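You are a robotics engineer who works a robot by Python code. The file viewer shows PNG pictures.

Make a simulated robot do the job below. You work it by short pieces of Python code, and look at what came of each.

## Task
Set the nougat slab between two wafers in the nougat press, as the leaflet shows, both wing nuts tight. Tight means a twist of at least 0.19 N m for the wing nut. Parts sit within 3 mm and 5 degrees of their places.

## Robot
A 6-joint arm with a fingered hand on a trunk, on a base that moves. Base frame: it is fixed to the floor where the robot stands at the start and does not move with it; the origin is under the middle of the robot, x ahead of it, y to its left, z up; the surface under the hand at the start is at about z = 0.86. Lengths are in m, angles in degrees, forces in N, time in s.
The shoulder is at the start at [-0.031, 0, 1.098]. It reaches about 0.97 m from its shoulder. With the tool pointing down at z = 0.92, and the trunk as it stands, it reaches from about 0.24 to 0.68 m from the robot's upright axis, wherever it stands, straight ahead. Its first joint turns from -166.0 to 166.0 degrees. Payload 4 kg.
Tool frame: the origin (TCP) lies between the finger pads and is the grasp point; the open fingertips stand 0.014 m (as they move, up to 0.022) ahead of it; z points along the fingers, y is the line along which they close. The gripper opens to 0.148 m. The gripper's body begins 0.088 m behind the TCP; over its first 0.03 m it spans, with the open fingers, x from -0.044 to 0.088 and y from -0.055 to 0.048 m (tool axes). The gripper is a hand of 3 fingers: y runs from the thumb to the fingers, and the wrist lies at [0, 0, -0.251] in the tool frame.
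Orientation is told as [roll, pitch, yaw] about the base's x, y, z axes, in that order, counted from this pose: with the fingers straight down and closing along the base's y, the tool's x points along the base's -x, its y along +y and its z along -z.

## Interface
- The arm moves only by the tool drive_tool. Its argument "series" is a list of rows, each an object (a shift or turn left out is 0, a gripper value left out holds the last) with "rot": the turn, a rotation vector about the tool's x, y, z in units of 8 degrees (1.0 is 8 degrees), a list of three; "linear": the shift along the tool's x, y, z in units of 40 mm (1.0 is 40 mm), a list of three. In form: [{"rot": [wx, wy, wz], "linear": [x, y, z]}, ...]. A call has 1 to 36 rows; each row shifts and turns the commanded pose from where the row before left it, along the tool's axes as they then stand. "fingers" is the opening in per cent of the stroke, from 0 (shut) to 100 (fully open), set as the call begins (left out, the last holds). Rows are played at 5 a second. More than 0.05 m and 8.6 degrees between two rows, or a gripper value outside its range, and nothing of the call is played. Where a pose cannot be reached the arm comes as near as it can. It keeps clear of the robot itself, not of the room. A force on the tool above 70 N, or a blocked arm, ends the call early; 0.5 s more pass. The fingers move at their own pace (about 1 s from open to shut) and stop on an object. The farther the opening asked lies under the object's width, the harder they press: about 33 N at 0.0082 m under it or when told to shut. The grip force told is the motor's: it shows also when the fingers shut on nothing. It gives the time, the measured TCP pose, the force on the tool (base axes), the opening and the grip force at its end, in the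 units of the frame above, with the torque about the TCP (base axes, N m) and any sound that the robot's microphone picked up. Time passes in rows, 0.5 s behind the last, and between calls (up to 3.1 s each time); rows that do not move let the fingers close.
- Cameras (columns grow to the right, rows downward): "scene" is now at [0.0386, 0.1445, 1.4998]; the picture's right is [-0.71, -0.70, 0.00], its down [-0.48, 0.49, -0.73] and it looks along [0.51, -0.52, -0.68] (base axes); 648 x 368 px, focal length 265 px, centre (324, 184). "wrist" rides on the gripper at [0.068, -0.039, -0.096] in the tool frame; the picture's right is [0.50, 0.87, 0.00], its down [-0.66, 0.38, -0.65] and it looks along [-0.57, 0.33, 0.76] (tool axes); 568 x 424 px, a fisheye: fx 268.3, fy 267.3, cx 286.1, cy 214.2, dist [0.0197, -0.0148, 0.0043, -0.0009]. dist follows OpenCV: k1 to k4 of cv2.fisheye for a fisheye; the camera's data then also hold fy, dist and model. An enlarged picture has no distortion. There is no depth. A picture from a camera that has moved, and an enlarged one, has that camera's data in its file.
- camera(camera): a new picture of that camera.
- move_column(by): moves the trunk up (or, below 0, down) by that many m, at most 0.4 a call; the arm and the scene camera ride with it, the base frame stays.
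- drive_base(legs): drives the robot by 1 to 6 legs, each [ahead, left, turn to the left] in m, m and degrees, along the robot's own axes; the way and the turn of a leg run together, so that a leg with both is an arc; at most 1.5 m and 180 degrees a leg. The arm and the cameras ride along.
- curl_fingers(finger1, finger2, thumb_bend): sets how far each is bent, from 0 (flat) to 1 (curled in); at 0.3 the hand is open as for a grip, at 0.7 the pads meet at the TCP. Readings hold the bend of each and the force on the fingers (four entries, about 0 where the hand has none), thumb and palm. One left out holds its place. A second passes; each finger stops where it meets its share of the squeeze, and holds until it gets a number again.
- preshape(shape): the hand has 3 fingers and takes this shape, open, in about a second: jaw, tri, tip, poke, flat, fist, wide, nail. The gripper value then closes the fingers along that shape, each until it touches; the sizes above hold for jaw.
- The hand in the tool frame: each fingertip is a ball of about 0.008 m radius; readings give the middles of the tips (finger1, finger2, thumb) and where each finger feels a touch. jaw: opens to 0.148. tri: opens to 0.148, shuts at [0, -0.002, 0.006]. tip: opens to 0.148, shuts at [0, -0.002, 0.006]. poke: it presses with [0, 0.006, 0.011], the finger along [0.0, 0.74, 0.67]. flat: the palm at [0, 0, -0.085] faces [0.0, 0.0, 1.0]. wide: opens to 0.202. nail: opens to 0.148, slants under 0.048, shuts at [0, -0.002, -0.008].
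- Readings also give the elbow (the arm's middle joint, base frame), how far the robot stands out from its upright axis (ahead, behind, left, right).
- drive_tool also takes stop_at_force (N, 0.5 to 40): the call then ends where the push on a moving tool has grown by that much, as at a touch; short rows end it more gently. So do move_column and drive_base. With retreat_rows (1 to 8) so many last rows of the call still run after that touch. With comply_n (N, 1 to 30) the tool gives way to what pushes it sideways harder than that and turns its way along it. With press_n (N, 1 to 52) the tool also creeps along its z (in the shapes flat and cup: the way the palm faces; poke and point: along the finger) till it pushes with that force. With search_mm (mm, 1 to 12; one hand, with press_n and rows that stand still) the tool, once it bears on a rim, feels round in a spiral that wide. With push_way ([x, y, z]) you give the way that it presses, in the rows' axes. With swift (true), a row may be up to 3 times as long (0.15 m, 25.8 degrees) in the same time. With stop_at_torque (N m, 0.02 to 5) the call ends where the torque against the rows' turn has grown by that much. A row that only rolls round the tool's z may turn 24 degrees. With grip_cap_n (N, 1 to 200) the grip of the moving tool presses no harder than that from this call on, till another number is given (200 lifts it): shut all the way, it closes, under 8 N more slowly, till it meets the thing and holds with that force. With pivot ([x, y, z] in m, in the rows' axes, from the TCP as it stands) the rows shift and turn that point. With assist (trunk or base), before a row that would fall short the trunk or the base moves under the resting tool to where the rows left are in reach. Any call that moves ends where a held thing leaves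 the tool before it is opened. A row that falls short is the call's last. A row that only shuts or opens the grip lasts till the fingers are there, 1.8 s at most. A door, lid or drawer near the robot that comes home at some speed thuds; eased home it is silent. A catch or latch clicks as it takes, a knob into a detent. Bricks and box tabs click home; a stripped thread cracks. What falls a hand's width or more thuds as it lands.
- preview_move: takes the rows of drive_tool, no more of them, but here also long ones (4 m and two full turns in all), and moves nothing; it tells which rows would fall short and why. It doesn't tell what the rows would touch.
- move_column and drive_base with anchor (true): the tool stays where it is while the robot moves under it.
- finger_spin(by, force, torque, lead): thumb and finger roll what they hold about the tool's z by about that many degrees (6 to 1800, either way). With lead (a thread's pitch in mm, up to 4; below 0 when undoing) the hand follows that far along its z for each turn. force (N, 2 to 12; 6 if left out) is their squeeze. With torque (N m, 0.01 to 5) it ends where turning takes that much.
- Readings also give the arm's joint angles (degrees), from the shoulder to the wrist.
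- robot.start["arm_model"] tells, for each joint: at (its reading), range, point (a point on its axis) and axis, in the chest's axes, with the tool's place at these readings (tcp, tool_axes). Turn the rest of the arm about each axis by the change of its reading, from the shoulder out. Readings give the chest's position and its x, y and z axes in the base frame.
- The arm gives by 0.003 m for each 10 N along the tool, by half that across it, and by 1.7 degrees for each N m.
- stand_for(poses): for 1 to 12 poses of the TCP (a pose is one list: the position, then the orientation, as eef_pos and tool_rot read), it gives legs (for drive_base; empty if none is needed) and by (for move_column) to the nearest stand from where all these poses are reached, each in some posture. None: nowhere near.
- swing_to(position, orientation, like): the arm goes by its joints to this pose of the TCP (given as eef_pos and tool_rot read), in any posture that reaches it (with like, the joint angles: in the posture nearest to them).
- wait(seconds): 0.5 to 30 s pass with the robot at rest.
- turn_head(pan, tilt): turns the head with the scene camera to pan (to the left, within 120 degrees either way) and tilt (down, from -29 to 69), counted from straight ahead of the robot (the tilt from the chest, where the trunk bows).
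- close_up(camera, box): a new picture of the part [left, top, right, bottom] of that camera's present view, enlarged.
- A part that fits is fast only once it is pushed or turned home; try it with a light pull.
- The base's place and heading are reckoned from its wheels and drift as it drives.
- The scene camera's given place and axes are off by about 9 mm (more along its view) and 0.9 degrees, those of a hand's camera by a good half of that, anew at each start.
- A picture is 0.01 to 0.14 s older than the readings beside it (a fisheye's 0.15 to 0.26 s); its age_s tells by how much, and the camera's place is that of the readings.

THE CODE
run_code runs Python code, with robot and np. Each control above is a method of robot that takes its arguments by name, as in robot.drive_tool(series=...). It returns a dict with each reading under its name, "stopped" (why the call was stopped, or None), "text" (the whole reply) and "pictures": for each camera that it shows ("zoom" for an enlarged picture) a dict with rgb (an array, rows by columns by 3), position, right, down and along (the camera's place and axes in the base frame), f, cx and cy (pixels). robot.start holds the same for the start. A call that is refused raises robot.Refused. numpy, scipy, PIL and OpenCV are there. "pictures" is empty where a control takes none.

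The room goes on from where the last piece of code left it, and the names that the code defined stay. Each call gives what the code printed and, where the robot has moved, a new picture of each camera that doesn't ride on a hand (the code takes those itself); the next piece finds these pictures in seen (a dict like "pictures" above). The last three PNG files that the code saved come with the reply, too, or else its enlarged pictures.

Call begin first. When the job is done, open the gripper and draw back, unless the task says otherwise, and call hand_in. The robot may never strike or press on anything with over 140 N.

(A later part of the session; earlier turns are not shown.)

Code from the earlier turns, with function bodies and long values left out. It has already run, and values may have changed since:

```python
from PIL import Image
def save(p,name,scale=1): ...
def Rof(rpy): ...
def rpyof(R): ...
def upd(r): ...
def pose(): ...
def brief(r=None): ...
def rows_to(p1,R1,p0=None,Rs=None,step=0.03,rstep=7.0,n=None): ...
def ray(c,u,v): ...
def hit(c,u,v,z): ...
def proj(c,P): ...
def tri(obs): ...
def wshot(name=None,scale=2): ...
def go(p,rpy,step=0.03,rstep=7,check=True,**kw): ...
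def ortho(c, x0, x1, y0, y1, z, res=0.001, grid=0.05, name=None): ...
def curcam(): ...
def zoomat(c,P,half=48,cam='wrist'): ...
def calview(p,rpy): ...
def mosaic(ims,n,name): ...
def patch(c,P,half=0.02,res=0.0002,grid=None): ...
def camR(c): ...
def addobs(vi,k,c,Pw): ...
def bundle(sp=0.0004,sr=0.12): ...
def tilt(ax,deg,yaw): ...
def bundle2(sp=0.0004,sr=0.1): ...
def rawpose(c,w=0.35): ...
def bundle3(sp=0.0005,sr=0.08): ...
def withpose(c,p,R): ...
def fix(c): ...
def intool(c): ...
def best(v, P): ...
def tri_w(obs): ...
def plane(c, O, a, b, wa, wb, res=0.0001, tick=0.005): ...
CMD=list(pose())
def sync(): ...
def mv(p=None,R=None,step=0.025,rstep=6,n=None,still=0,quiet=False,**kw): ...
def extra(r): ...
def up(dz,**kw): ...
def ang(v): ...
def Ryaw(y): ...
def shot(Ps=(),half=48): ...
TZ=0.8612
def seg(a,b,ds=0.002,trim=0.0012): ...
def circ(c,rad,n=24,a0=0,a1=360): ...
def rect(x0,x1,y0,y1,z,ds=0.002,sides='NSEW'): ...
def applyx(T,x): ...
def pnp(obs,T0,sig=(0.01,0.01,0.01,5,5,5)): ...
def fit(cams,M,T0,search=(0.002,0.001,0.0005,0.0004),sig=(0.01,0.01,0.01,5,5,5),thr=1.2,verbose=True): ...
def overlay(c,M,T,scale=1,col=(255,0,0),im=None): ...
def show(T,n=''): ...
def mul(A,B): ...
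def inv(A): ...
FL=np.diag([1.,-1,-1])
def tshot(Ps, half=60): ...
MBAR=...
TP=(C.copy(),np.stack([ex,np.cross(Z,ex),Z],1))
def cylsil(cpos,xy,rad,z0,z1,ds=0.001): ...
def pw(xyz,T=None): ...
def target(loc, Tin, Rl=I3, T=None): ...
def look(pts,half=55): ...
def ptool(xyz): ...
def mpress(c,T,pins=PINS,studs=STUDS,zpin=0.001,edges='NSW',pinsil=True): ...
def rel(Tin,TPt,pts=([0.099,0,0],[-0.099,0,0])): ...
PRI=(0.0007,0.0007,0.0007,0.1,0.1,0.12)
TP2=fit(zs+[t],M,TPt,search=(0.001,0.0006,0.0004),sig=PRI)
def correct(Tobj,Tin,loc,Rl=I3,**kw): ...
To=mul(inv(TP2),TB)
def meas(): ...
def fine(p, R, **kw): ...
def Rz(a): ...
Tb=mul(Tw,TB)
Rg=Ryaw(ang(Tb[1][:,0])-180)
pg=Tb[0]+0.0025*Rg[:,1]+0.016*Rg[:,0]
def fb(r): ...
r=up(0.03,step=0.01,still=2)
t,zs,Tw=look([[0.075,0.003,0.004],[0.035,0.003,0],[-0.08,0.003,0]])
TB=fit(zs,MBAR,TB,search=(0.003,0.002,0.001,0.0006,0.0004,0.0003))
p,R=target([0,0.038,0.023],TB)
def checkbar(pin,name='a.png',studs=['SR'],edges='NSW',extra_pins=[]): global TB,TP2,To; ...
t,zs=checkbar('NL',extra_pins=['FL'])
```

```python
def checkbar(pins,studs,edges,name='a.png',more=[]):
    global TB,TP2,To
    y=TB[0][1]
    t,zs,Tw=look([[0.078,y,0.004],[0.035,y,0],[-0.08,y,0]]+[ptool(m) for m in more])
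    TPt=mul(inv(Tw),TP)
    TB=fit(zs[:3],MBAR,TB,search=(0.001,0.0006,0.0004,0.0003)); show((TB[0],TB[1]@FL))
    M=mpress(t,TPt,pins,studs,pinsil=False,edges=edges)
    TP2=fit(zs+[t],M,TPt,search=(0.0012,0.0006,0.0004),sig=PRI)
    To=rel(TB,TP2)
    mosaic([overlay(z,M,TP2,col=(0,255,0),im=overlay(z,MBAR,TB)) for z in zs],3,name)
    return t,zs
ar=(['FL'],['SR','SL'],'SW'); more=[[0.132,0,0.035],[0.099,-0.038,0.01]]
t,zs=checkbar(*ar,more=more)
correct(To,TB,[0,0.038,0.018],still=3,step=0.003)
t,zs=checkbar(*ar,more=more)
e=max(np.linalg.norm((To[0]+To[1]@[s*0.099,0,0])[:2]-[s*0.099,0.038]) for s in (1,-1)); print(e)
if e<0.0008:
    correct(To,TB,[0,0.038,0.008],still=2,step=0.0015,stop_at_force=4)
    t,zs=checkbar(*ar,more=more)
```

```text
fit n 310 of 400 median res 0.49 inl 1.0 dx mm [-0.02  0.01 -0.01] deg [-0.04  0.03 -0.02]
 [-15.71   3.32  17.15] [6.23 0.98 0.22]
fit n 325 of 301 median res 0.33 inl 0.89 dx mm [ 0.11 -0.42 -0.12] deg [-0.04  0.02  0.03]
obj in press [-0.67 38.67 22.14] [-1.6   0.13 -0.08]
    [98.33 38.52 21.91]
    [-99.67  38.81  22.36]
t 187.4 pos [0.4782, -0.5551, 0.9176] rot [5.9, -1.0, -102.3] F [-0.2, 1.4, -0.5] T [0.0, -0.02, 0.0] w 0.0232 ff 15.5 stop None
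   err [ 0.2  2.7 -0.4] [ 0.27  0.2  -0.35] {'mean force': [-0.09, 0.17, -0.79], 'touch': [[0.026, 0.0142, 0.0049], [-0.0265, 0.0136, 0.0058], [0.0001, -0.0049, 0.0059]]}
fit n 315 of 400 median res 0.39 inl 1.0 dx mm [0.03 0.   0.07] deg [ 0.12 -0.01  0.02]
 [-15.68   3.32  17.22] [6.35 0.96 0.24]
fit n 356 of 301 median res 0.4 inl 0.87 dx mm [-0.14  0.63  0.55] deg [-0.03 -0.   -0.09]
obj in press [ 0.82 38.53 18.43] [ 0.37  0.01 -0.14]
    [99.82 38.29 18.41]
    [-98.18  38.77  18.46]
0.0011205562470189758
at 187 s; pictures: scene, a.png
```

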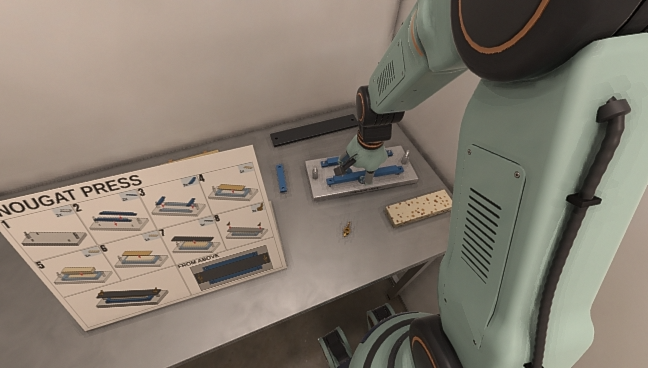

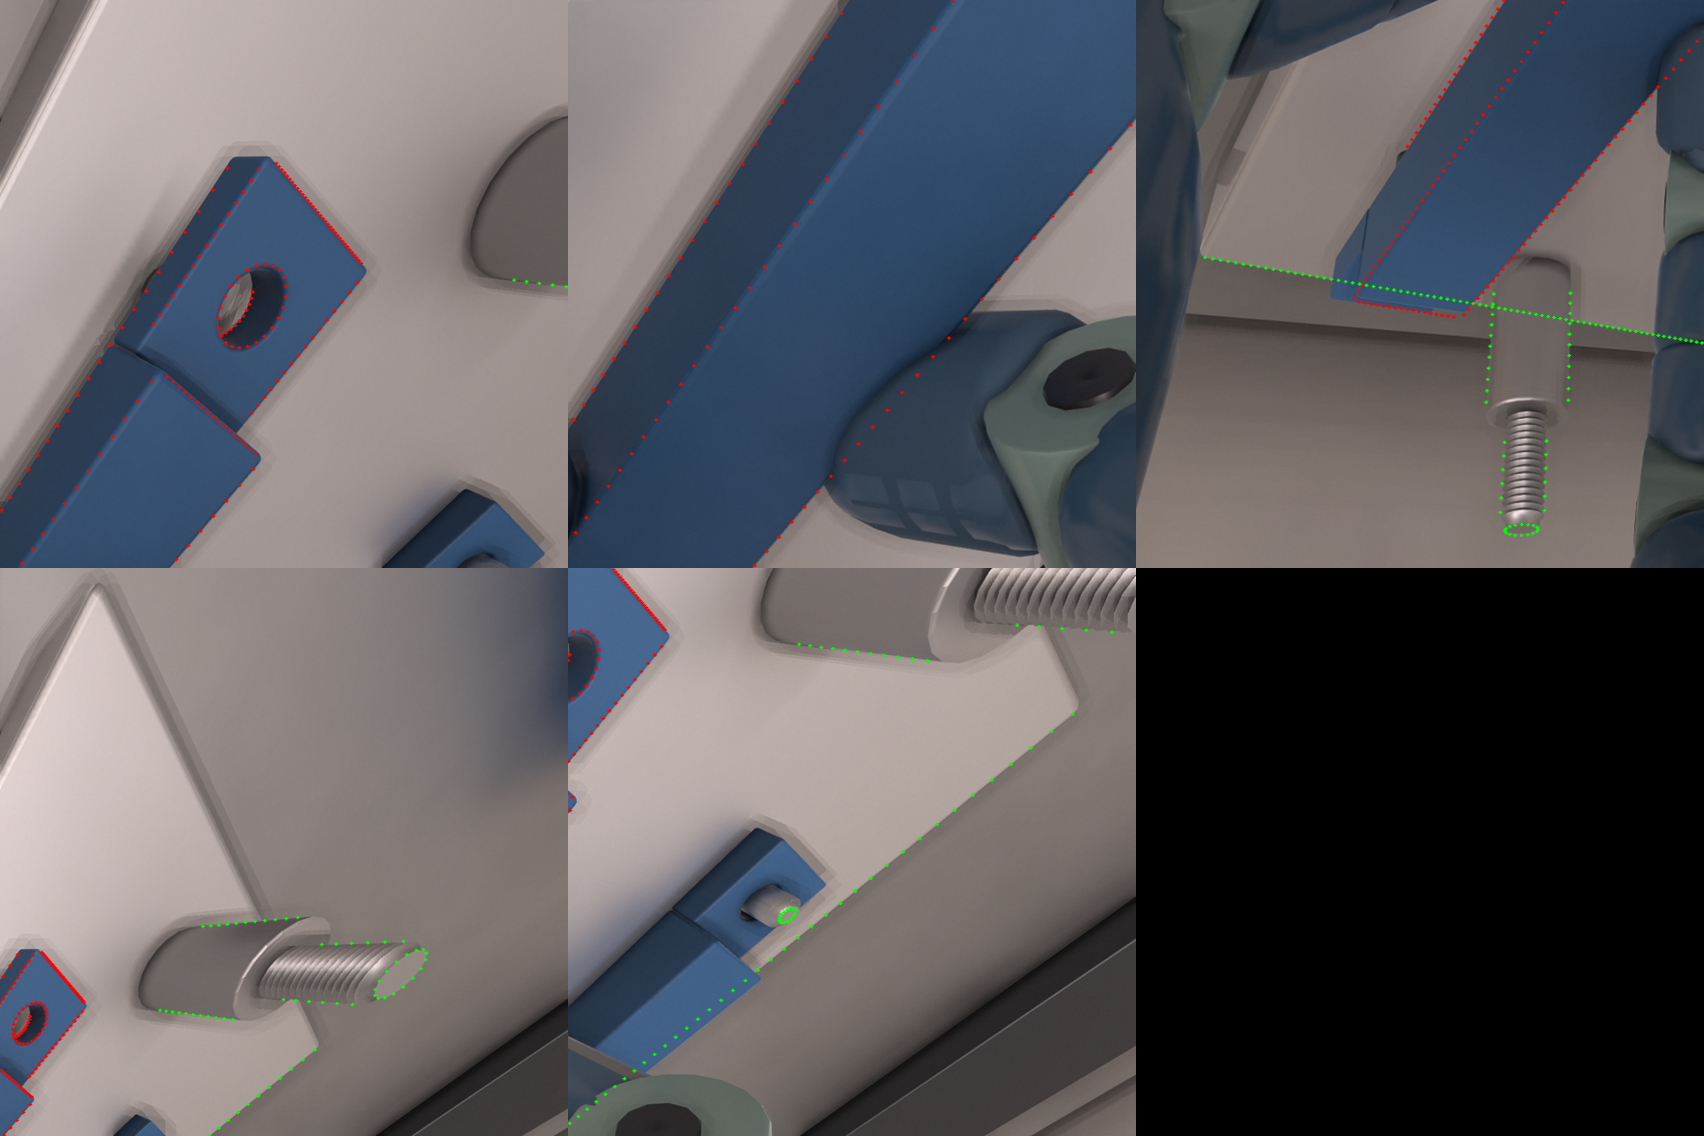

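```python
correct(To,TB,[0.0002,0.0381,0.017],still=2,step=0.003)
up(-0.009,still=2,step=0.0015,stop_at_force=4)
t,zs=checkbar(*ar,more=more)
```

```text
t 188.1 pos [0.4793, -0.5563, 0.916] rot [6.5, -1.1, -102.4] F [-0.4, 0.5, -1.1] T [0.02, 0.02, 0.01] w 0.0232 ff 15.5 stop None
   err [ 1.1  2.2 -0.5] [ 0.12 -0.01 -0.57] {'mean force': [-0.14, 0.0, -0.74], 'touch': [[0.0269, 0.0143, 0.0051], [-0.026, 0.0143, 0.0057], [-0.0003, -0.0053, 0.0065]]}
t 190.1 pos [0.4792, -0.556, 0.9078] rot [6.4, -1.1, -102.4] F [-2.6, 1.8, -0.4] T [-0.01, 0.04, -0.04] w 0.0232 ff 16.1 stop None
   err [1.  2.5 0.3] [ 0.14  0.09 -0.58] {'mean force': [-2.35, 1.3, 0.14], 'touch': [[0.0261, 0.0142, 0.0059], [-0.0259, 0.0135, 0.0061], [-0.0003, -0.0048, 0.006]]}
fit n 294 of 400 median res 0.5 inl 1.0 dx mm [ 0.11 -0.22 -0.13] deg [ 0.09 -0.23  0.26]
 [-15.56   3.1   17.09] [6.44 0.73 0.5 ]
fit n 354 of 301 median res 0.37 inl 0.9 dx mm [-0.03  0.42  0.18] deg [-0.12 -0.03 -0.04]
obj in press [ 0.05 37.5   8.43] [ 0.12  0.31 -0.47]
    [99.04 36.69  7.89]
    [-98.95  38.31   8.96]
at 190 s; pictures: scene, a.png
```

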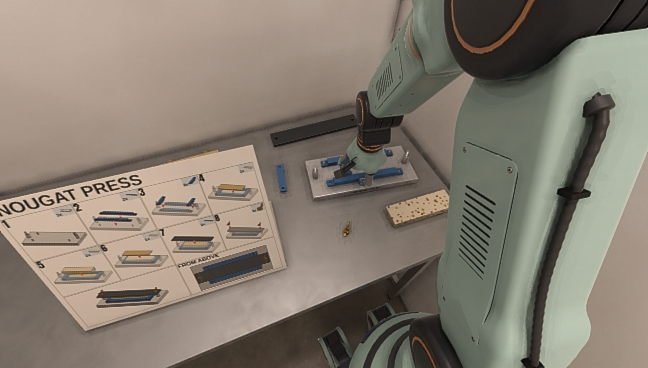

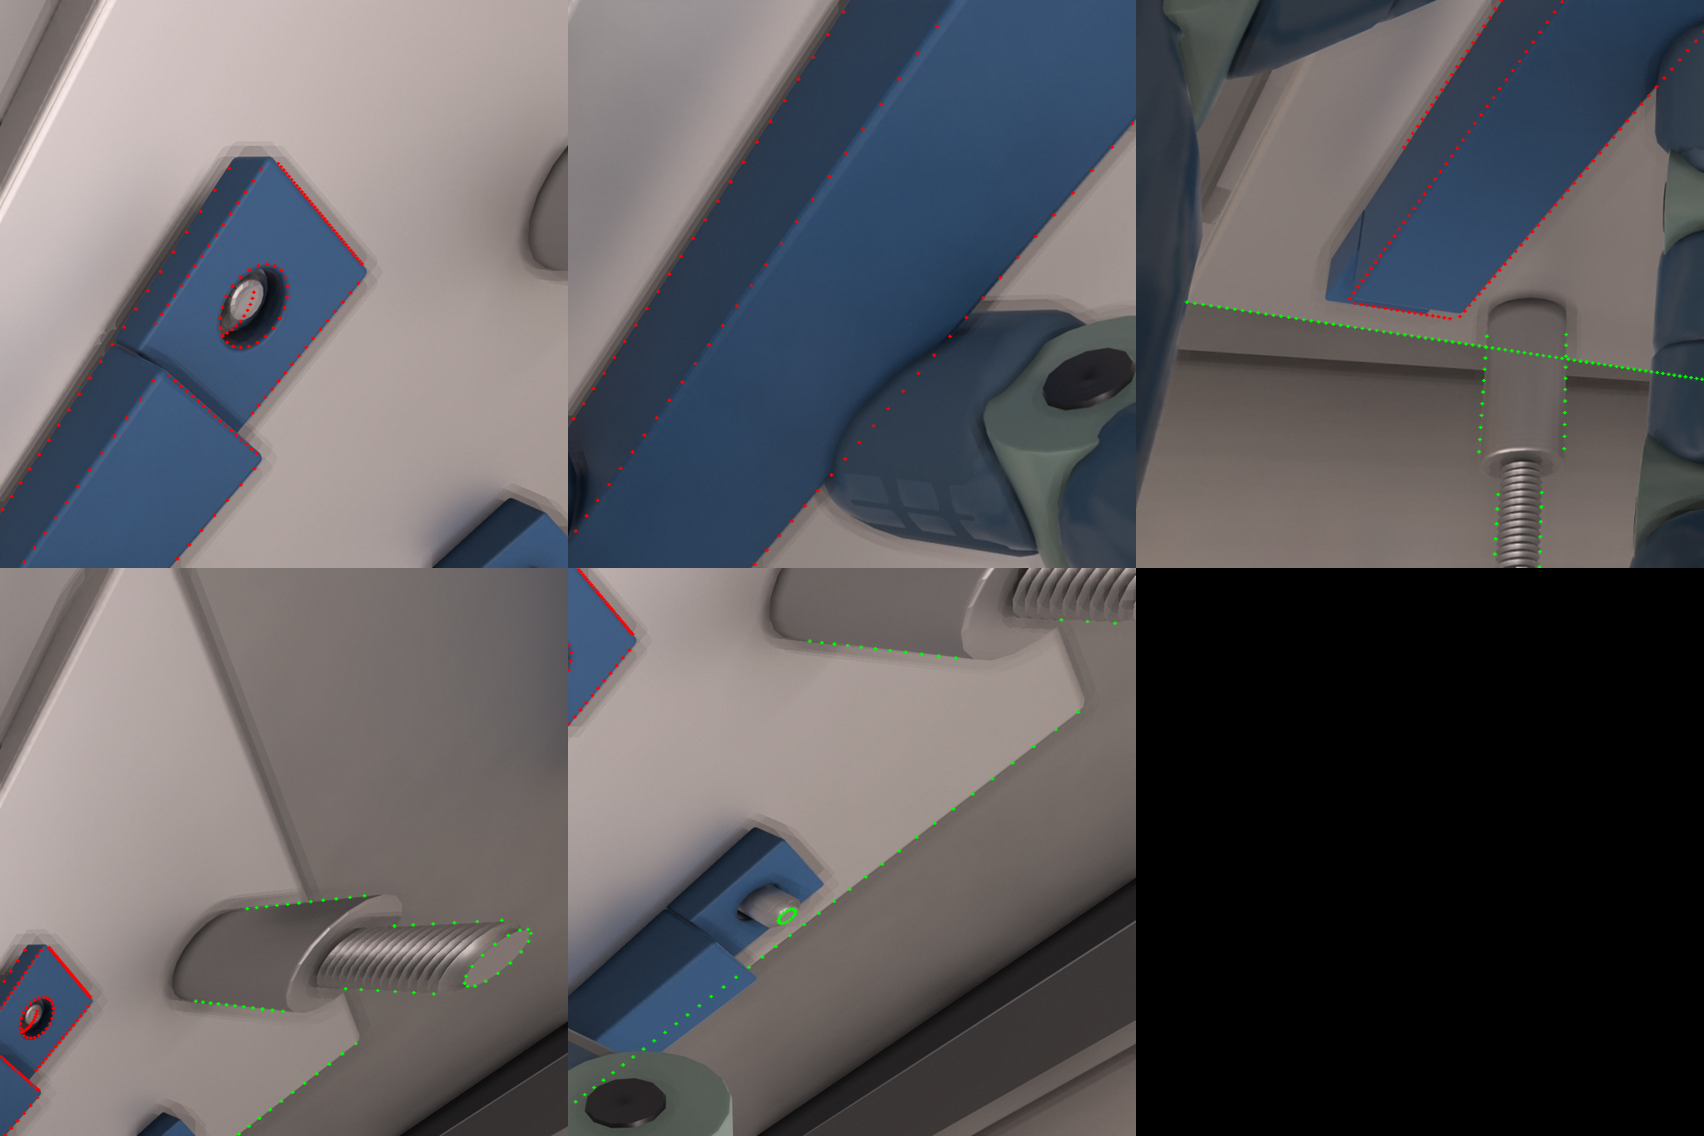

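```python
mv(CMD[0]+[-0.0008,0.0004,0],still=2)
r=up(-0.011,step=0.001,stop_at_force=4,still=1)
t,zs=checkbar(['FL','NL'],['SR','SL'],'SW',more=more)
up(0.0012)
r=upd(robot.curl_fingers(thumb_bend=0.64,finger1=0.54,finger2=0.54)); fb(r); brief(r)
up(0.03,step=0.006)
r=upd(robot.preshape(shape='jaw'))
mv([0.49,-0.52,1.02],Ryaw(-102),still=2)
f,zs=shot([pw([0.099,0.0,0.01]),pw([-0.099,0.0,0.01])],70)
mosaic([z['rgb'] for z in zs],2,'b.png'); save(f,'c.png',2)
```

```text
t 190.8 pos [0.479, -0.5559, 0.9076] rot [6.5, -1.1, -102.4] F [-1.0, 0.4, -0.7] T [0.01, 0.05, -0.02] w 0.0232 ff 15.7 stop None
   err [1.6 2.2 0.1] [ 0.12 -0.01 -0.57] {'mean force': [-0.87, 0.45, -0.24], 'touch': [[0.0257, 0.0136, 0.0048], [-0.026, 0.0123, 0.0061], [0.0, -0.0056, 0.0058]]}
RESYNC
t 193.7 pos [0.4777, -0.5558, 0.9001] rot [6.5, -1.1, -102.4] F [-0.8, -0.2, 0.8] T [-0.03, 0.0, -0.01] w 0.0232 ff 16.5 stop stopped in row 12: the force on the tool changed by as much as was asked; the commanded pose now lies on the row's line, as far along as the tool got
   err [0.3 2.3 3.6] [ 0.12 -0.01 -0.57] {'touch': [[0.0266, 0.0139, 0.0049], [-0.0261, 0.0145, 0.0055], [-0.0005, -0.0047, 0.0056]], 'stopped in row 12': "the force on the tool changed by as much as was asked; the commanded pose now lies on the row's line, as far along as the tool got"}
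fit n 294 of 400 median res 0.35 inl 0.99 dx mm [-0.3   0.35 -0.03] deg [-0.34  0.32 -0.43]
 [-15.86   3.46  17.06] [6.11 1.06 0.07]
fit n 348 of 317 median res 0.34 inl 0.91 dx mm [ 0.04 -0.35 -0.72] deg [-0.07  0.03 -0.04]
obj in press [-0.14 37.73  0.19] [-0.35  0.13 -0.  ]
    [ 9.886e+01  3.772e+01 -2.000e-02]
    [-99.14  37.73   0.41]
t 194.0 pos [0.478, -0.5563, 0.9015] rot [6.5, -1.1, -102.4] F [1.0, 0.4, -0.5] T [-0.01, -0.03, -0.01] w 0.0232 ff 15.9 stop None
   err [ 0.3 -0.5  0.2] [0. 0. 0.] {'touch': [[0.0262, 0.0134, 0.0052], [-0.0257, 0.014, 0.0057], [0.0005, -0.0051, 0.0056]]}
[0.54, 0.54, 0.64] [[0.0336, 0.0203, 0.0063], [-0.0322, 0.0196, 0.0055], [-0.0009, -0.0194, 0.0058]] [0.7, 0.7, 0.0, 0.1, 0.0, 0.1] [[0.0328, 0.0134, 0.0051], [-0.0331, 0.0125, 0.0052], None]
t 195.3 pos [0.4797, -0.5567, 0.9012] rot [6.6, -1.2, -102.4] F [1.7, -0.2, -0.1] T [0.02, -0.04, 0.04] w 0.0355 ff 1.3 stop None
RESYNC
t 196.5 pos [0.4788, -0.5566, 0.9134] rot [6.5, -1.1, -102.4] F [0.1, 0.1, -0.6] T [0.03, -0.01, 0.03] w 0.035 ff 0.0 stop stopped in row 4: the held thing left the tool; the commanded pose is now the measured one
   err [  1.1  -0.8 -17.9] [0. 0. 0.] {'stopped in row 4': 'the held thing left the tool; the commanded pose is now the measured one'}
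t 199.1 pos [0.4918, -0.5198, 1.0212] rot [0.2, 0.1, -101.9] F [0.1, -0.4, -1.5] T [0.01, 0.01, 0.0] w 0.147 ff 0.1 stop None
   err [1.8 0.2 1.2] [ 0.06 -0.22  0.1 ] {'mean force': [-0.34, -0.02, 0.89]}
at 199 s; pictures: scene, a.png, b.png, c.png
```

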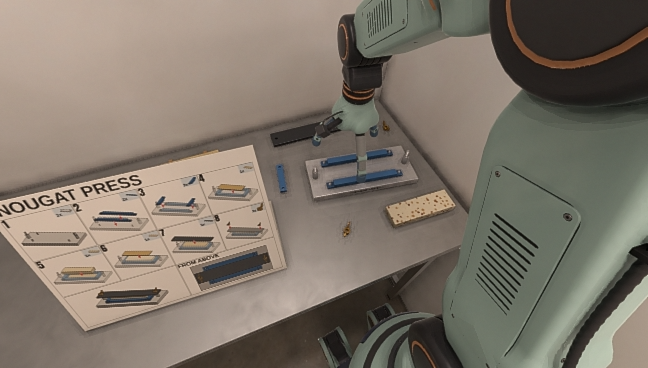

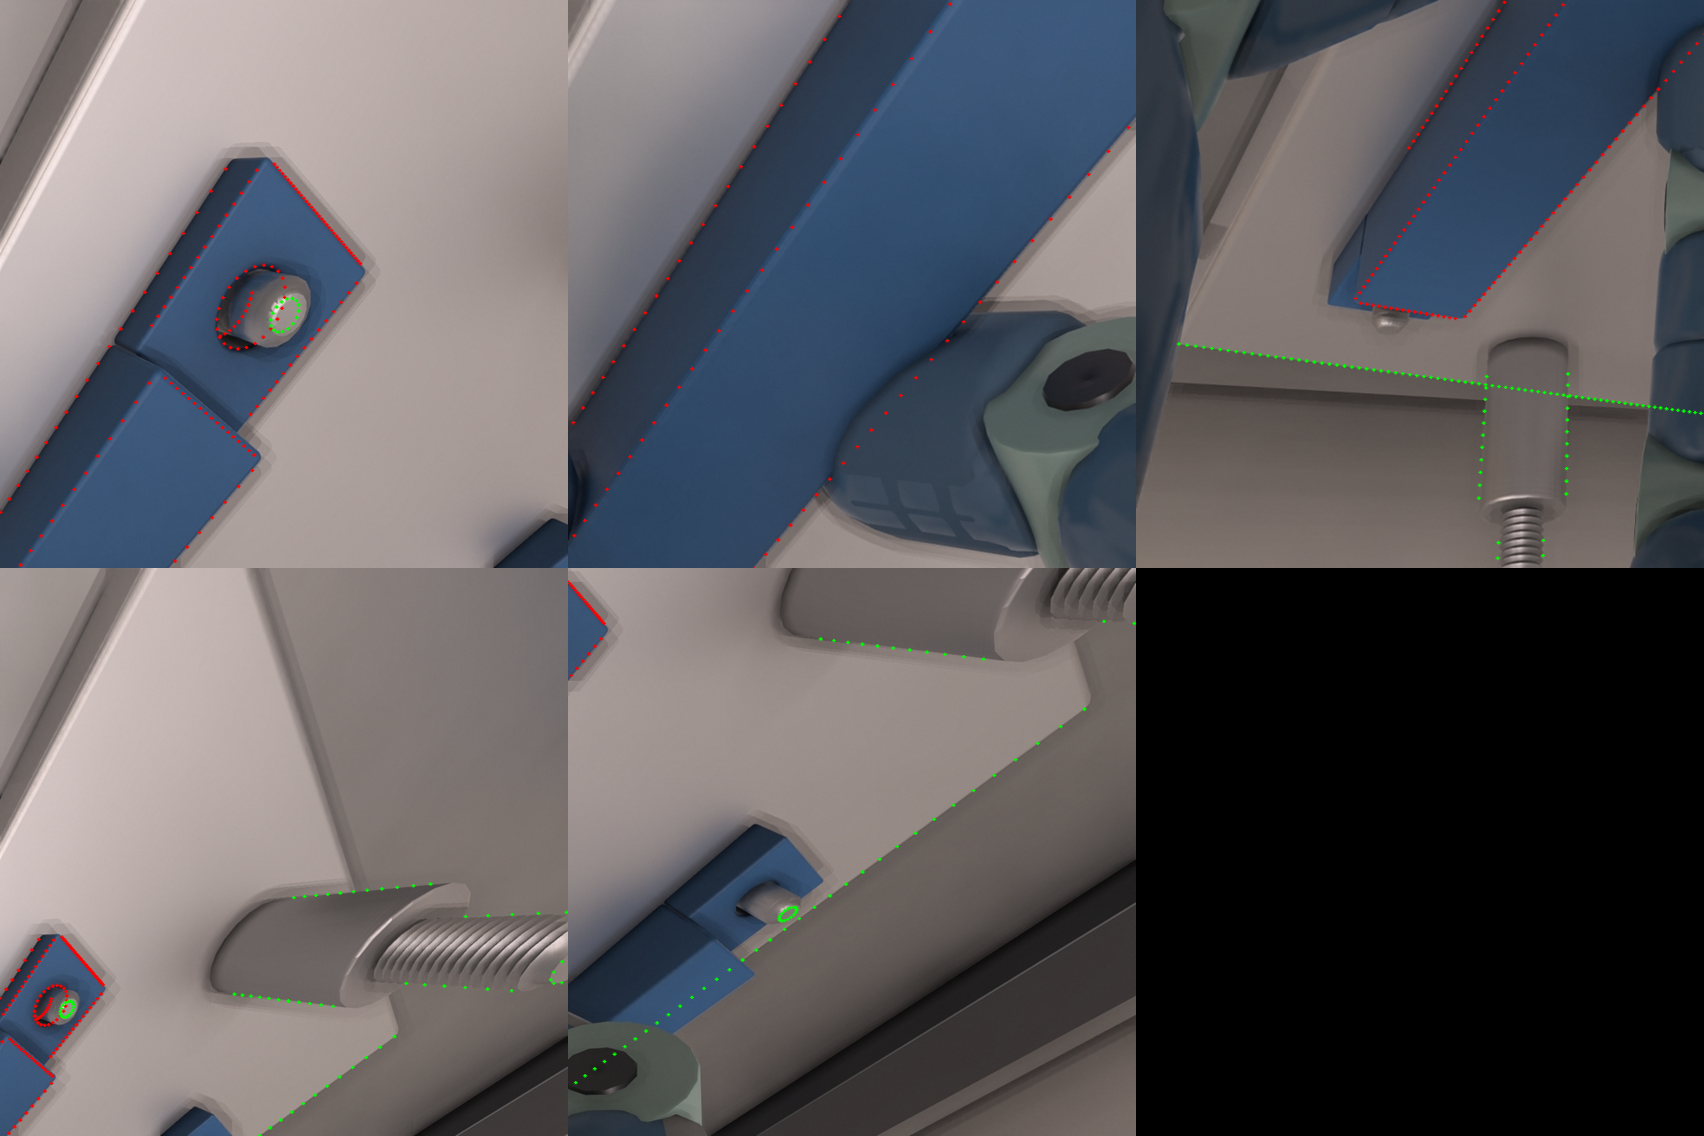

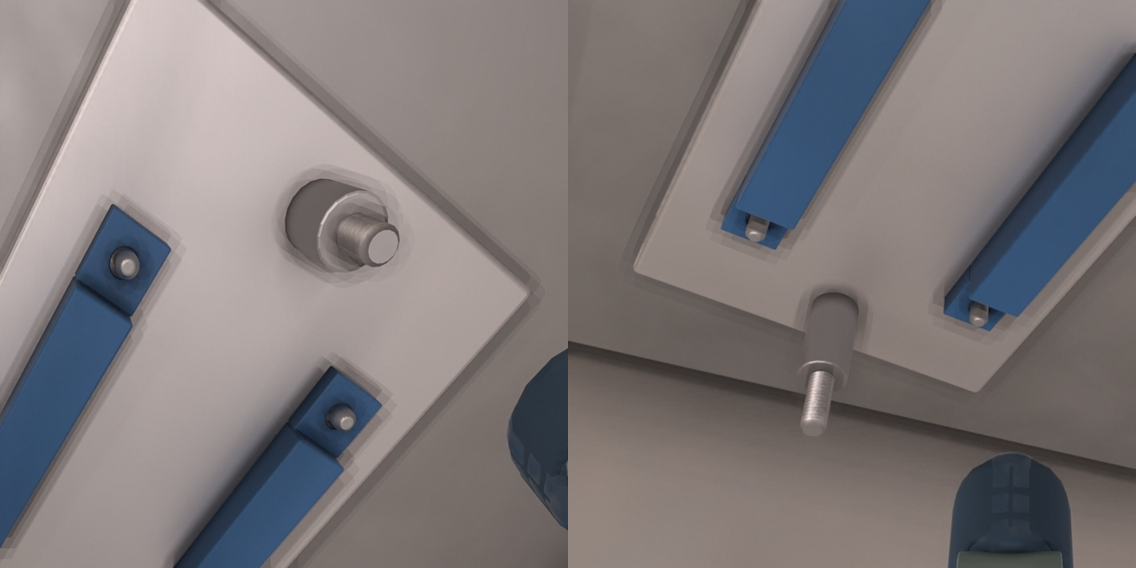

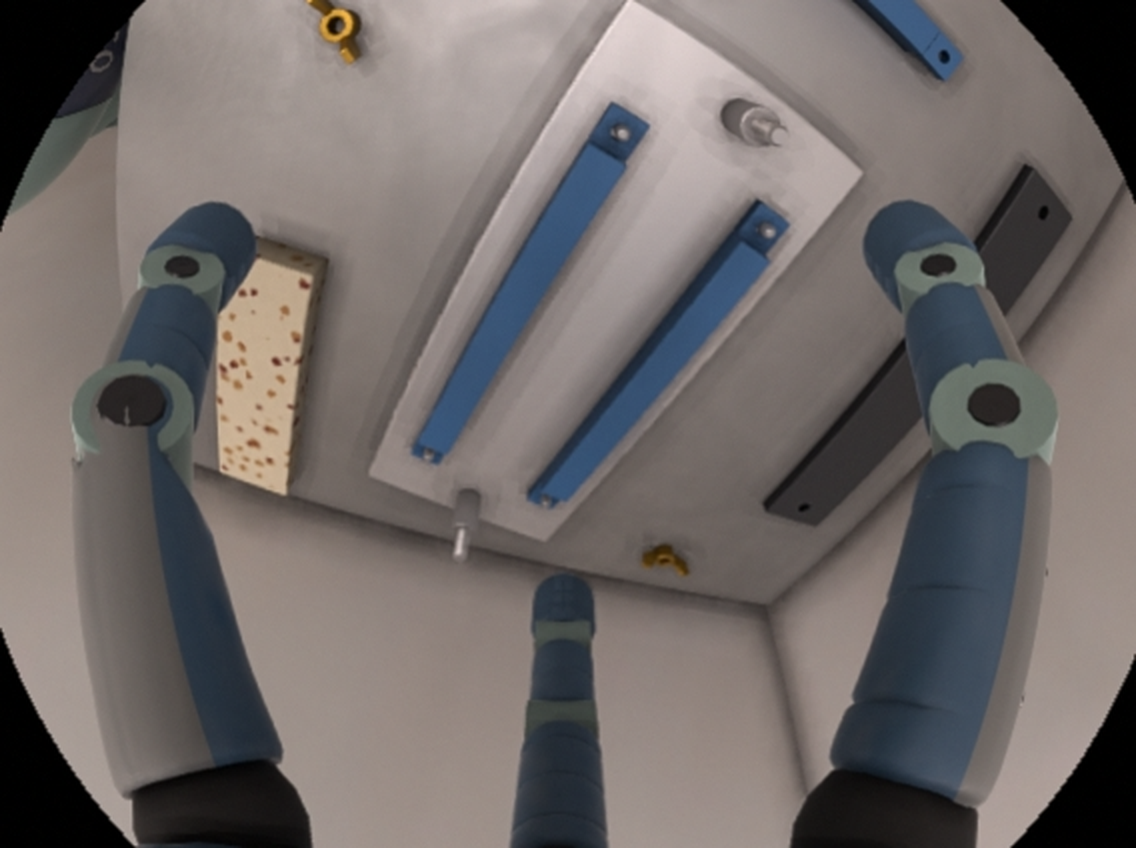

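```python
MSB=np.vstack([rect(-0.0468,0.0468,-0.0088,0.0088,0.0158,0.0015),circ([0.038,0,0.016],0.0037),circ([-0.038,0,0.016],0.0037),seg([-0.027,0.0088,0.0002],[0.027,0.0088,0.0002],0.0015),seg([0.029,0.0088,0.0087],[0.0468,0.0088,0.0087],0.0015),seg([-0.029,0.0088,0.0087],[-0.0468,0.0088,0.0087],0.0015)])
mv([0.55,-0.47,1.0],Ryaw(-50),fingers=40)
mv([0.595,-0.372,0.97],Ryaw(-12))
mv([0.595,-0.368,0.92],still=2,stop_at_force=5)
f,zs=shot([[0.63,-0.375,0.875],[0.565,-0.36,0.875]],70)
ortho(f,0.53,0.67,-0.42,-0.31,0.877,res=0.0002,grid=0.01,name='b.png'); save(f,'a.png',2)
```

```text
t 201.4 pos [0.5499, -0.4698, 1.0009] rot [0.0, 0.0, -49.6] F [-0.8, -1.2, -0.6] T [0.0, 0.03, -0.01] w 0.0574 ff 0.0 stop None
   err [-0.1  0.2  0.9] [0.  0.  0.4] {}
t 203.3 pos [0.5947, -0.3715, 0.9696] rot [0.1, 0.1, -11.5] F [1.2, 0.2, -1.0] T [0.03, -0.03, 0.0] w 0.0588 ff 0.0 stop None
   err [-0.3  0.5 -0.4] [0.12 0.08 0.5 ] {}
t 205.8 pos [0.5935, -0.3681, 0.9212] rot [0.2, 0.1, -11.6] F [0.0, -0.3, 0.4] T [0.0, 0.0, 0.03] w 0.0588 ff 0.2 stop None
   err [-1.5 -0.1  1.2] [0.22 0.06 0.4 ] {'mean force': [-0.56, -0.01, 0.36]}
at 206 s; pictures: scene, b.png, a.png
```

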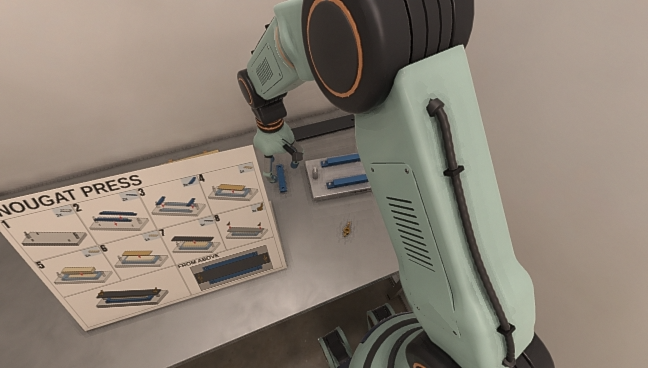

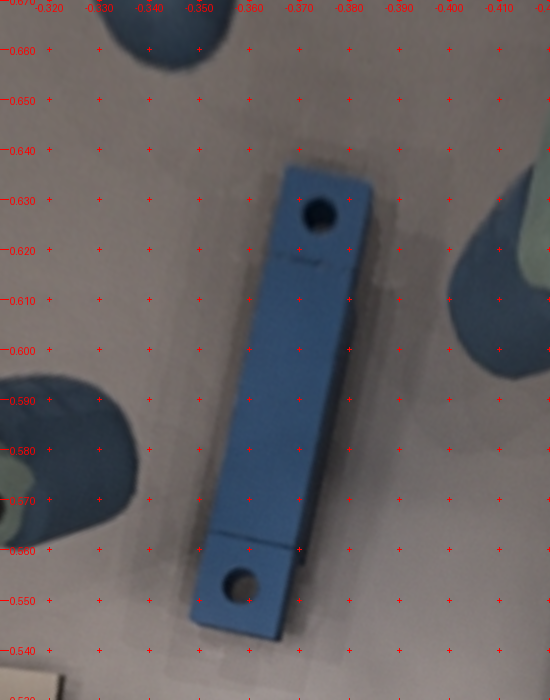

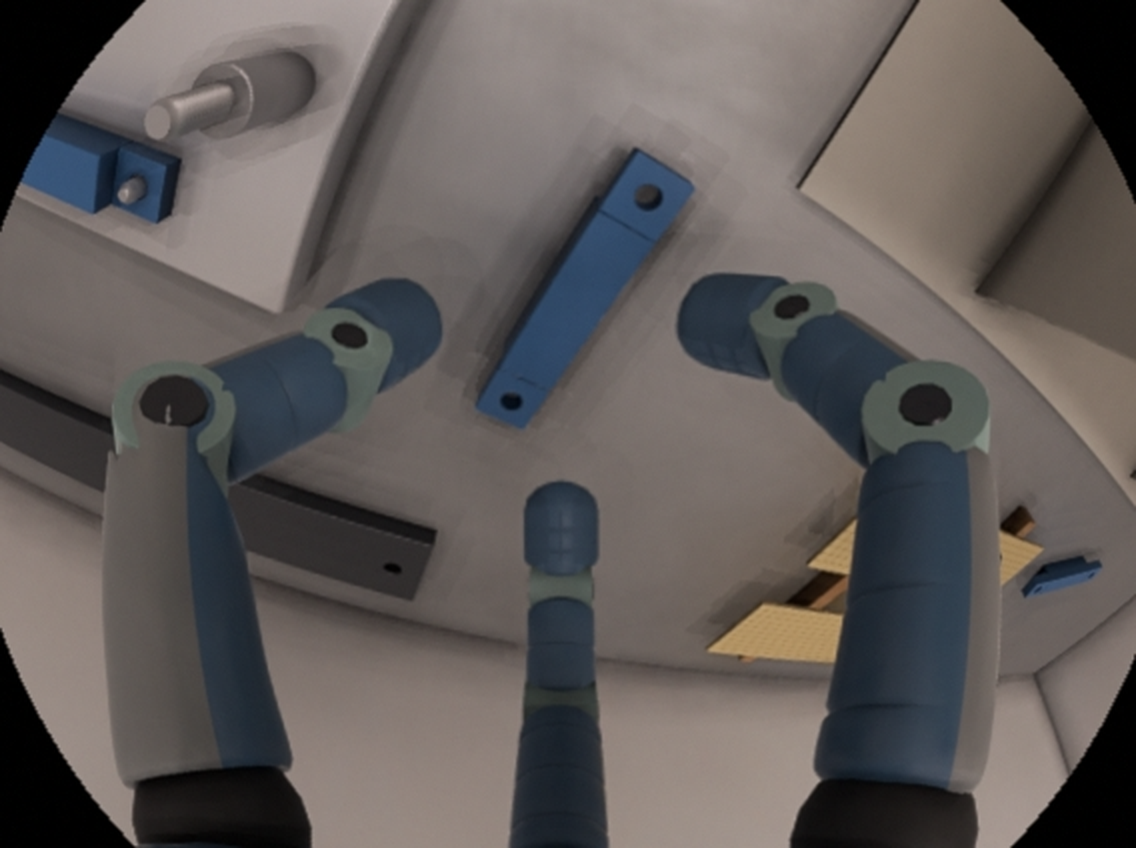

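```python
h1=np.array([0.553,-0.358,TZ]);h2=np.array([0.6268,-0.3742,TZ])
Ts=((h1+h2)/2,Rz(ang(h1-h2)))
Ts=fit(zs,MSB,Ts,search=(0.001,0.0006,0.0004),sig=(0.003,0.003,0.001,0.2,0.2,2)); show(Ts)
Rg=Ryaw(ang(Ts[1][:,0])-180); pg=Ts[0]+0.0035*Rg[:,1]; pg[2]=0.8775
fine(pg+[0,0,0.01],Rg,step=0.008,stop_at_force=4,fingers=36)
fine(pg,Rg,step=0.003,stop_at_force=4)
print(meas()[0],pg)
mv(grip_cap_n=12,quiet=True)
r=upd(robot.curl_fingers(finger1=0.62,finger2=0.62)); fb(r)
r=upd(robot.curl_fingers(thumb_bend=0.685)); fb(r)
```

```text
fit n 279 of 276 median res 0.32 inl 0.98 dx mm [-0.47  0.44  0.71] deg [-0.53 -0.1   0.44]
 [ 589.43 -365.66  861.91] [  0.5    0.21 168.06]
t 207.8 pos [0.5902, -0.3621, 0.8888] rot [0.0, -0.5, -12.3] F [-0.1, 0.2, -0.8] T [0.03, 0.01, 0.01] w 0.0541 ff 0.3 stop None
   err [-1.4  0.3  2.2] [ 0.07 -0.47 -0.04] {'mean force': [-0.21, -0.34, 0.37]}
t 209.1 pos [0.5898, -0.3608, 0.876] rot [-0.2, 0.4, -11.7] F [-0.2, -0.1, 0.4] T [0.0, -0.02, 0.0] w 0.0541 ff 0.0 stop None
   err [-1.4  1.2  0.5] [-0.   -0.01  0.19] {'mean force': [-0.17, 0.14, 0.12]}
[ 0.58990513 -0.36100376  0.87618557] [ 0.59015785 -0.36223257  0.8775    ]
[0.62, 0.62, 0.55] [[0.0203, 0.0113, 0.0061], [-0.02, 0.012, 0.0066], [0.0004, -0.0348, 0.0064]] [0.1, 0.1, 0.0, 0.0, 0.1, 0.0] None
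[0.62, 0.62, 0.66] [[0.0197, 0.0121, 0.0065], [-0.02, 0.012, 0.0066], [-0.0001, -0.0234, 0.0104]] [0.1, 0.0, 0.1, 0.0, 5.1, 0.0] [None, None, [-0.0011, -0.0259, 0.0186]]
at 212 s; pictures: scene
```

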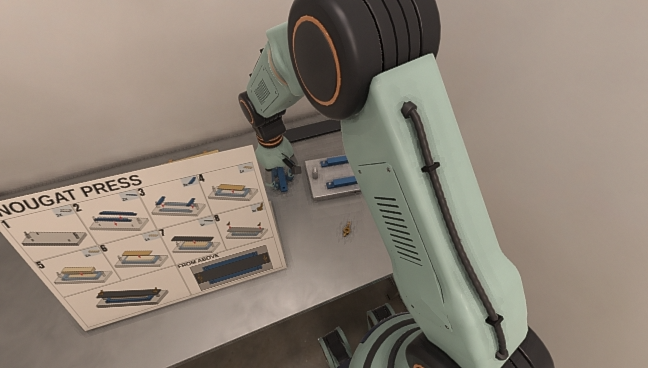

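```python
brief(r)
r=upd(robot.curl_fingers(thumb_bend=0.58)); fb(r)
up(0.0022,still=1)
print(meas()[0])
for b in [0.62,0.65,0.68]:
    r=upd(robot.curl_fingers(thumb_bend=b)); fb(r)
```

```text
t 211.6 pos [0.5899, -0.362, 0.8789] rot [-0.6, 0.3, -11.7] F [-0.4, -0.9, 5.0] T [-0.14, 0.01, 0.0] w 0.0255 ff 2.6 stop None
[0.62, 0.62, 0.56] [[0.0197, 0.0121, 0.0065], [-0.02, 0.012, 0.0066], [0.0005, -0.0355, 0.0067]] [0.1, 0.1, 0.0, 0.0, 0.1, 0.1] None
t 213.3 pos [0.5903, -0.362, 0.8784] rot [-0.3, 0.2, -11.7] F [0.6, 0.1, -0.1] T [0.0, 0.02, -0.01] w 0.0329 ff 0.0 stop None
   err [-0.9  0.   0.7] [-0.14 -0.18  0.19] {}
[ 0.5907056  -0.36196011  0.87853211]
[0.62, 0.62, 0.62] [[0.0197, 0.0121, 0.0065], [-0.02, 0.012, 0.0066], [-0.0001, -0.023, 0.0055]] [0.0, 0.0, 0.1, 0.0, 0.0, 0.1] None
[0.62, 0.62, 0.65] [[0.0204, 0.0123, 0.005], [-0.0201, 0.0121, 0.0075], [0.0002, -0.0169, 0.0058]] [3.5, 4.0, 0.0, 0.0, 7.3, 0.1] [[0.0201, 0.0054, 0.0046], [-0.0194, 0.0063, 0.0063], [-0.0002, -0.012, 0.0066]]
[0.62, 0.62, 0.68] [[0.0202, 0.0116, 0.0064], [-0.0201, 0.012, 0.0047], [0.0002, -0.017, 0.0092]] [4.5, 3.8, 0.0, 0.1, 8.4, 0.0] [[0.0203, 0.0064, 0.007], [-0.0205, 0.0065, 0.0053], [-0.0003, -0.0116, 0.0089]]
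at 216 s; pictures: scene
```

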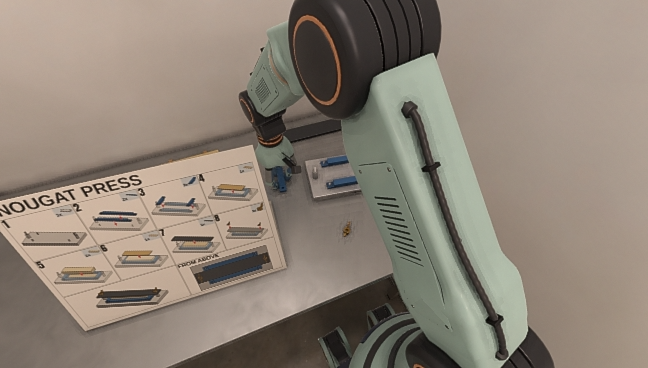

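```python
brief(r)
r=up(0.01,step=0.004,still=1); r=up(0.03,step=0.01,still=2); fb(r)
t,zs,Tw=look([[0.032,-0.003,0.002],[-0.032,-0.003,0.002]],60)
TS=(np.array([0,-0.003,0.017]),FL)
TS=fit(zs,MSB,TS,search=(0.003,0.002,0.001,0.0006,0.0004,0.0003)); show((TS[0],TS[1]@FL))
mosaic([overlay(z,MSB,TS) for z in zs],2,'a.png'); save(t,'b.png',2)
```

```text
t 216.2 pos [0.589, -0.3619, 0.8804] rot [-0.4, 0.3, -11.8] F [0.0, -0.6, 3.3] T [-0.06, 0.03, -0.04] w 0.02 ff 8.8 stop None
t 217.1 pos [0.591, -0.3626, 0.8882] rot [-0.3, 0.3, -11.9] F [-0.5, 0.1, -0.1] T [0.0, 0.04, -0.04] w 0.0205 ff 11.4 stop None
   err [-0.2 -0.6  0.5] [-0.12 -0.08 -0.01] {'touch': [[0.0205, 0.0086, 0.0065], [-0.0208, 0.0078, 0.0064], [-0.0005, -0.0096, 0.007]]}
t 218.5 pos [0.5906, -0.3623, 0.9187] rot [-0.2, 0.2, -11.7] F [0.1, -0.9, -1.0] T [-0.01, -0.01, -0.01] w 0.0205 ff 11.8 stop None
   err [-0.6 -0.3  1. ] [-0.04 -0.2   0.19] {'mean force': [0.26, -0.03, 0.2], 'touch': [[0.0202, 0.0092, 0.0058], [-0.0196, 0.0081, 0.0072], [-0.0003, -0.0105, 0.0065]]}
[0.61, 0.61, 0.68] [[0.0201, 0.0139, 0.0055], [-0.0201, 0.0146, 0.0066], [0.0003, -0.0154, 0.0073]] [5.7, 6.2, 0.1, 0.0, 11.8, 0.0] [[0.0202, 0.0092, 0.0058], [-0.0196, 0.0081, 0.0072], [-0.0003, -0.0105, 0.0065]]
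fit n 161 of 276 median res 0.31 inl 1.0 dx mm [ 3.75  1.88 -3.36] deg [-6.42  5.63 -0.51]
 [ 3.75 -1.12 13.64] [-6.47  5.59 -0.83]
at 219 s; pictures: scene, a.png, b.png
```

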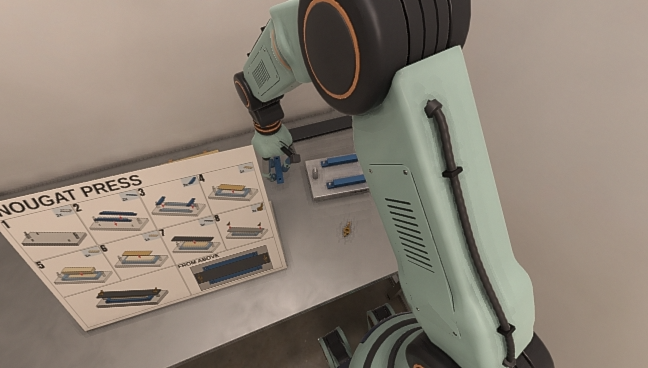

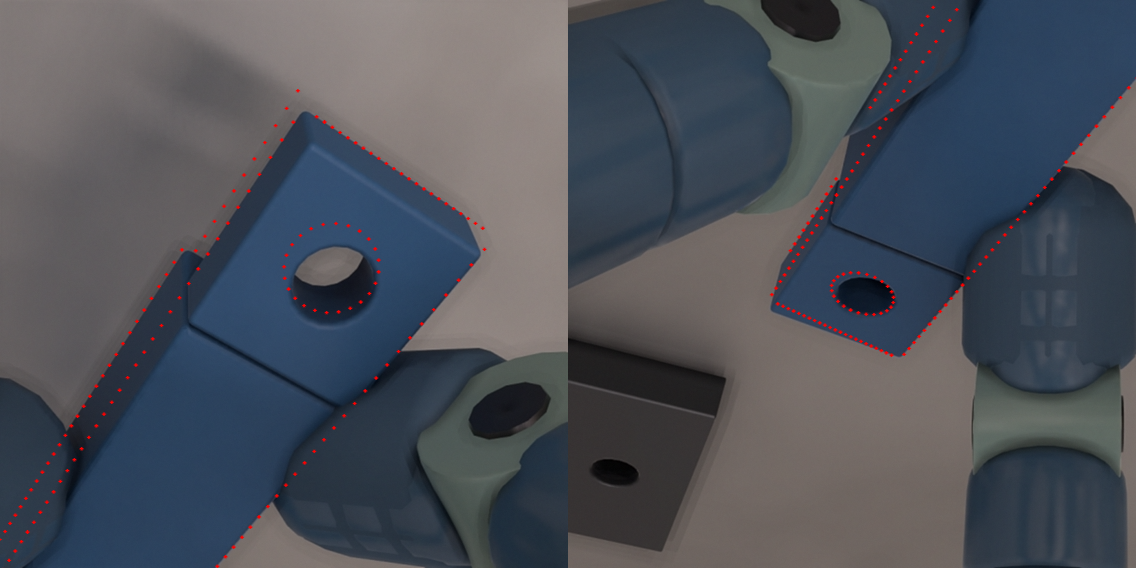

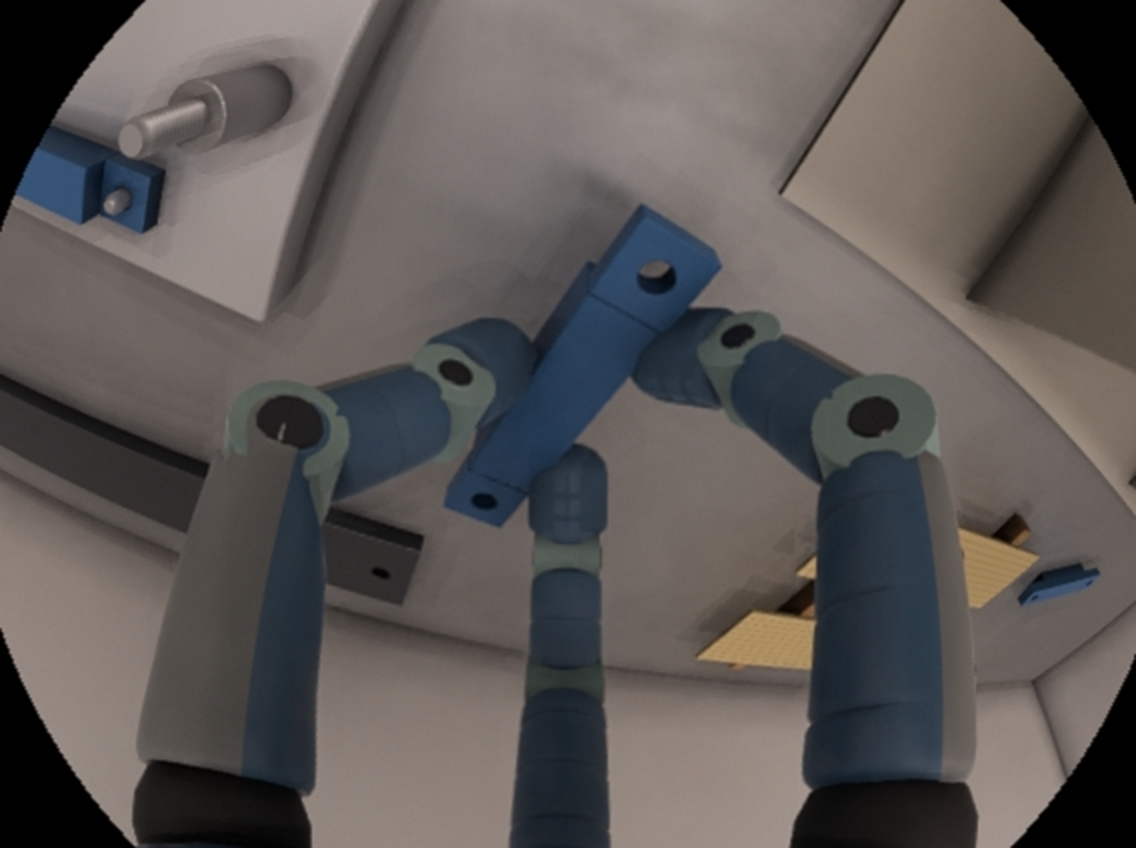

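```python
TS=pnp([(zs[0],[0.038,0,0.016],333,285),(zs[0],[0.0468,0.0088,0.016],311,143),(zs[0],[0.0468,-0.0088,0.016],481,255),(zs[1],[-0.038,0,0.016],866-568,295),(zs[1],[-0.0468,0.0088,0.016],772-568,310),(zs[1],[-0.0468,-0.0088,0.016],899-568,357),(zs[0],[0.0285,0.0088,0],185,251),(zs[0],[0.0468,0.0088,0.0087],304,111)],(np.array([0,-0.001,0.017]),FL),sig=(0.01,0.01,0.01,10,10,10))
show((TS[0],TS[1]@FL))
TS=fit(zs,MSB,TS,search=(0.0005,0.0004,0.0003)); show((TS[0],TS[1]@FL))
mosaic([overlay(z,MSB,TS) for z in zs],2,'a.png')
```

```text
pnp res [-0.4  1.4  0.2  1.  -1.7 -0.7  0.1  1.  -1.4  0.4  1.2  0.5  2.7 -5.3
 -0.3  1.5]
 [-0.66 -0.14 19.17] [-0.14  2.36  0.79]
fit n 232 of 276 median res 0.27 inl 1.0 dx mm [ 0.46 -0.32 -0.91] deg [ 0.32  0.41 -0.22]
 [-0.2  -0.46 18.25] [0.18 2.77 0.58]
at 219 s; pictures: a.png
```

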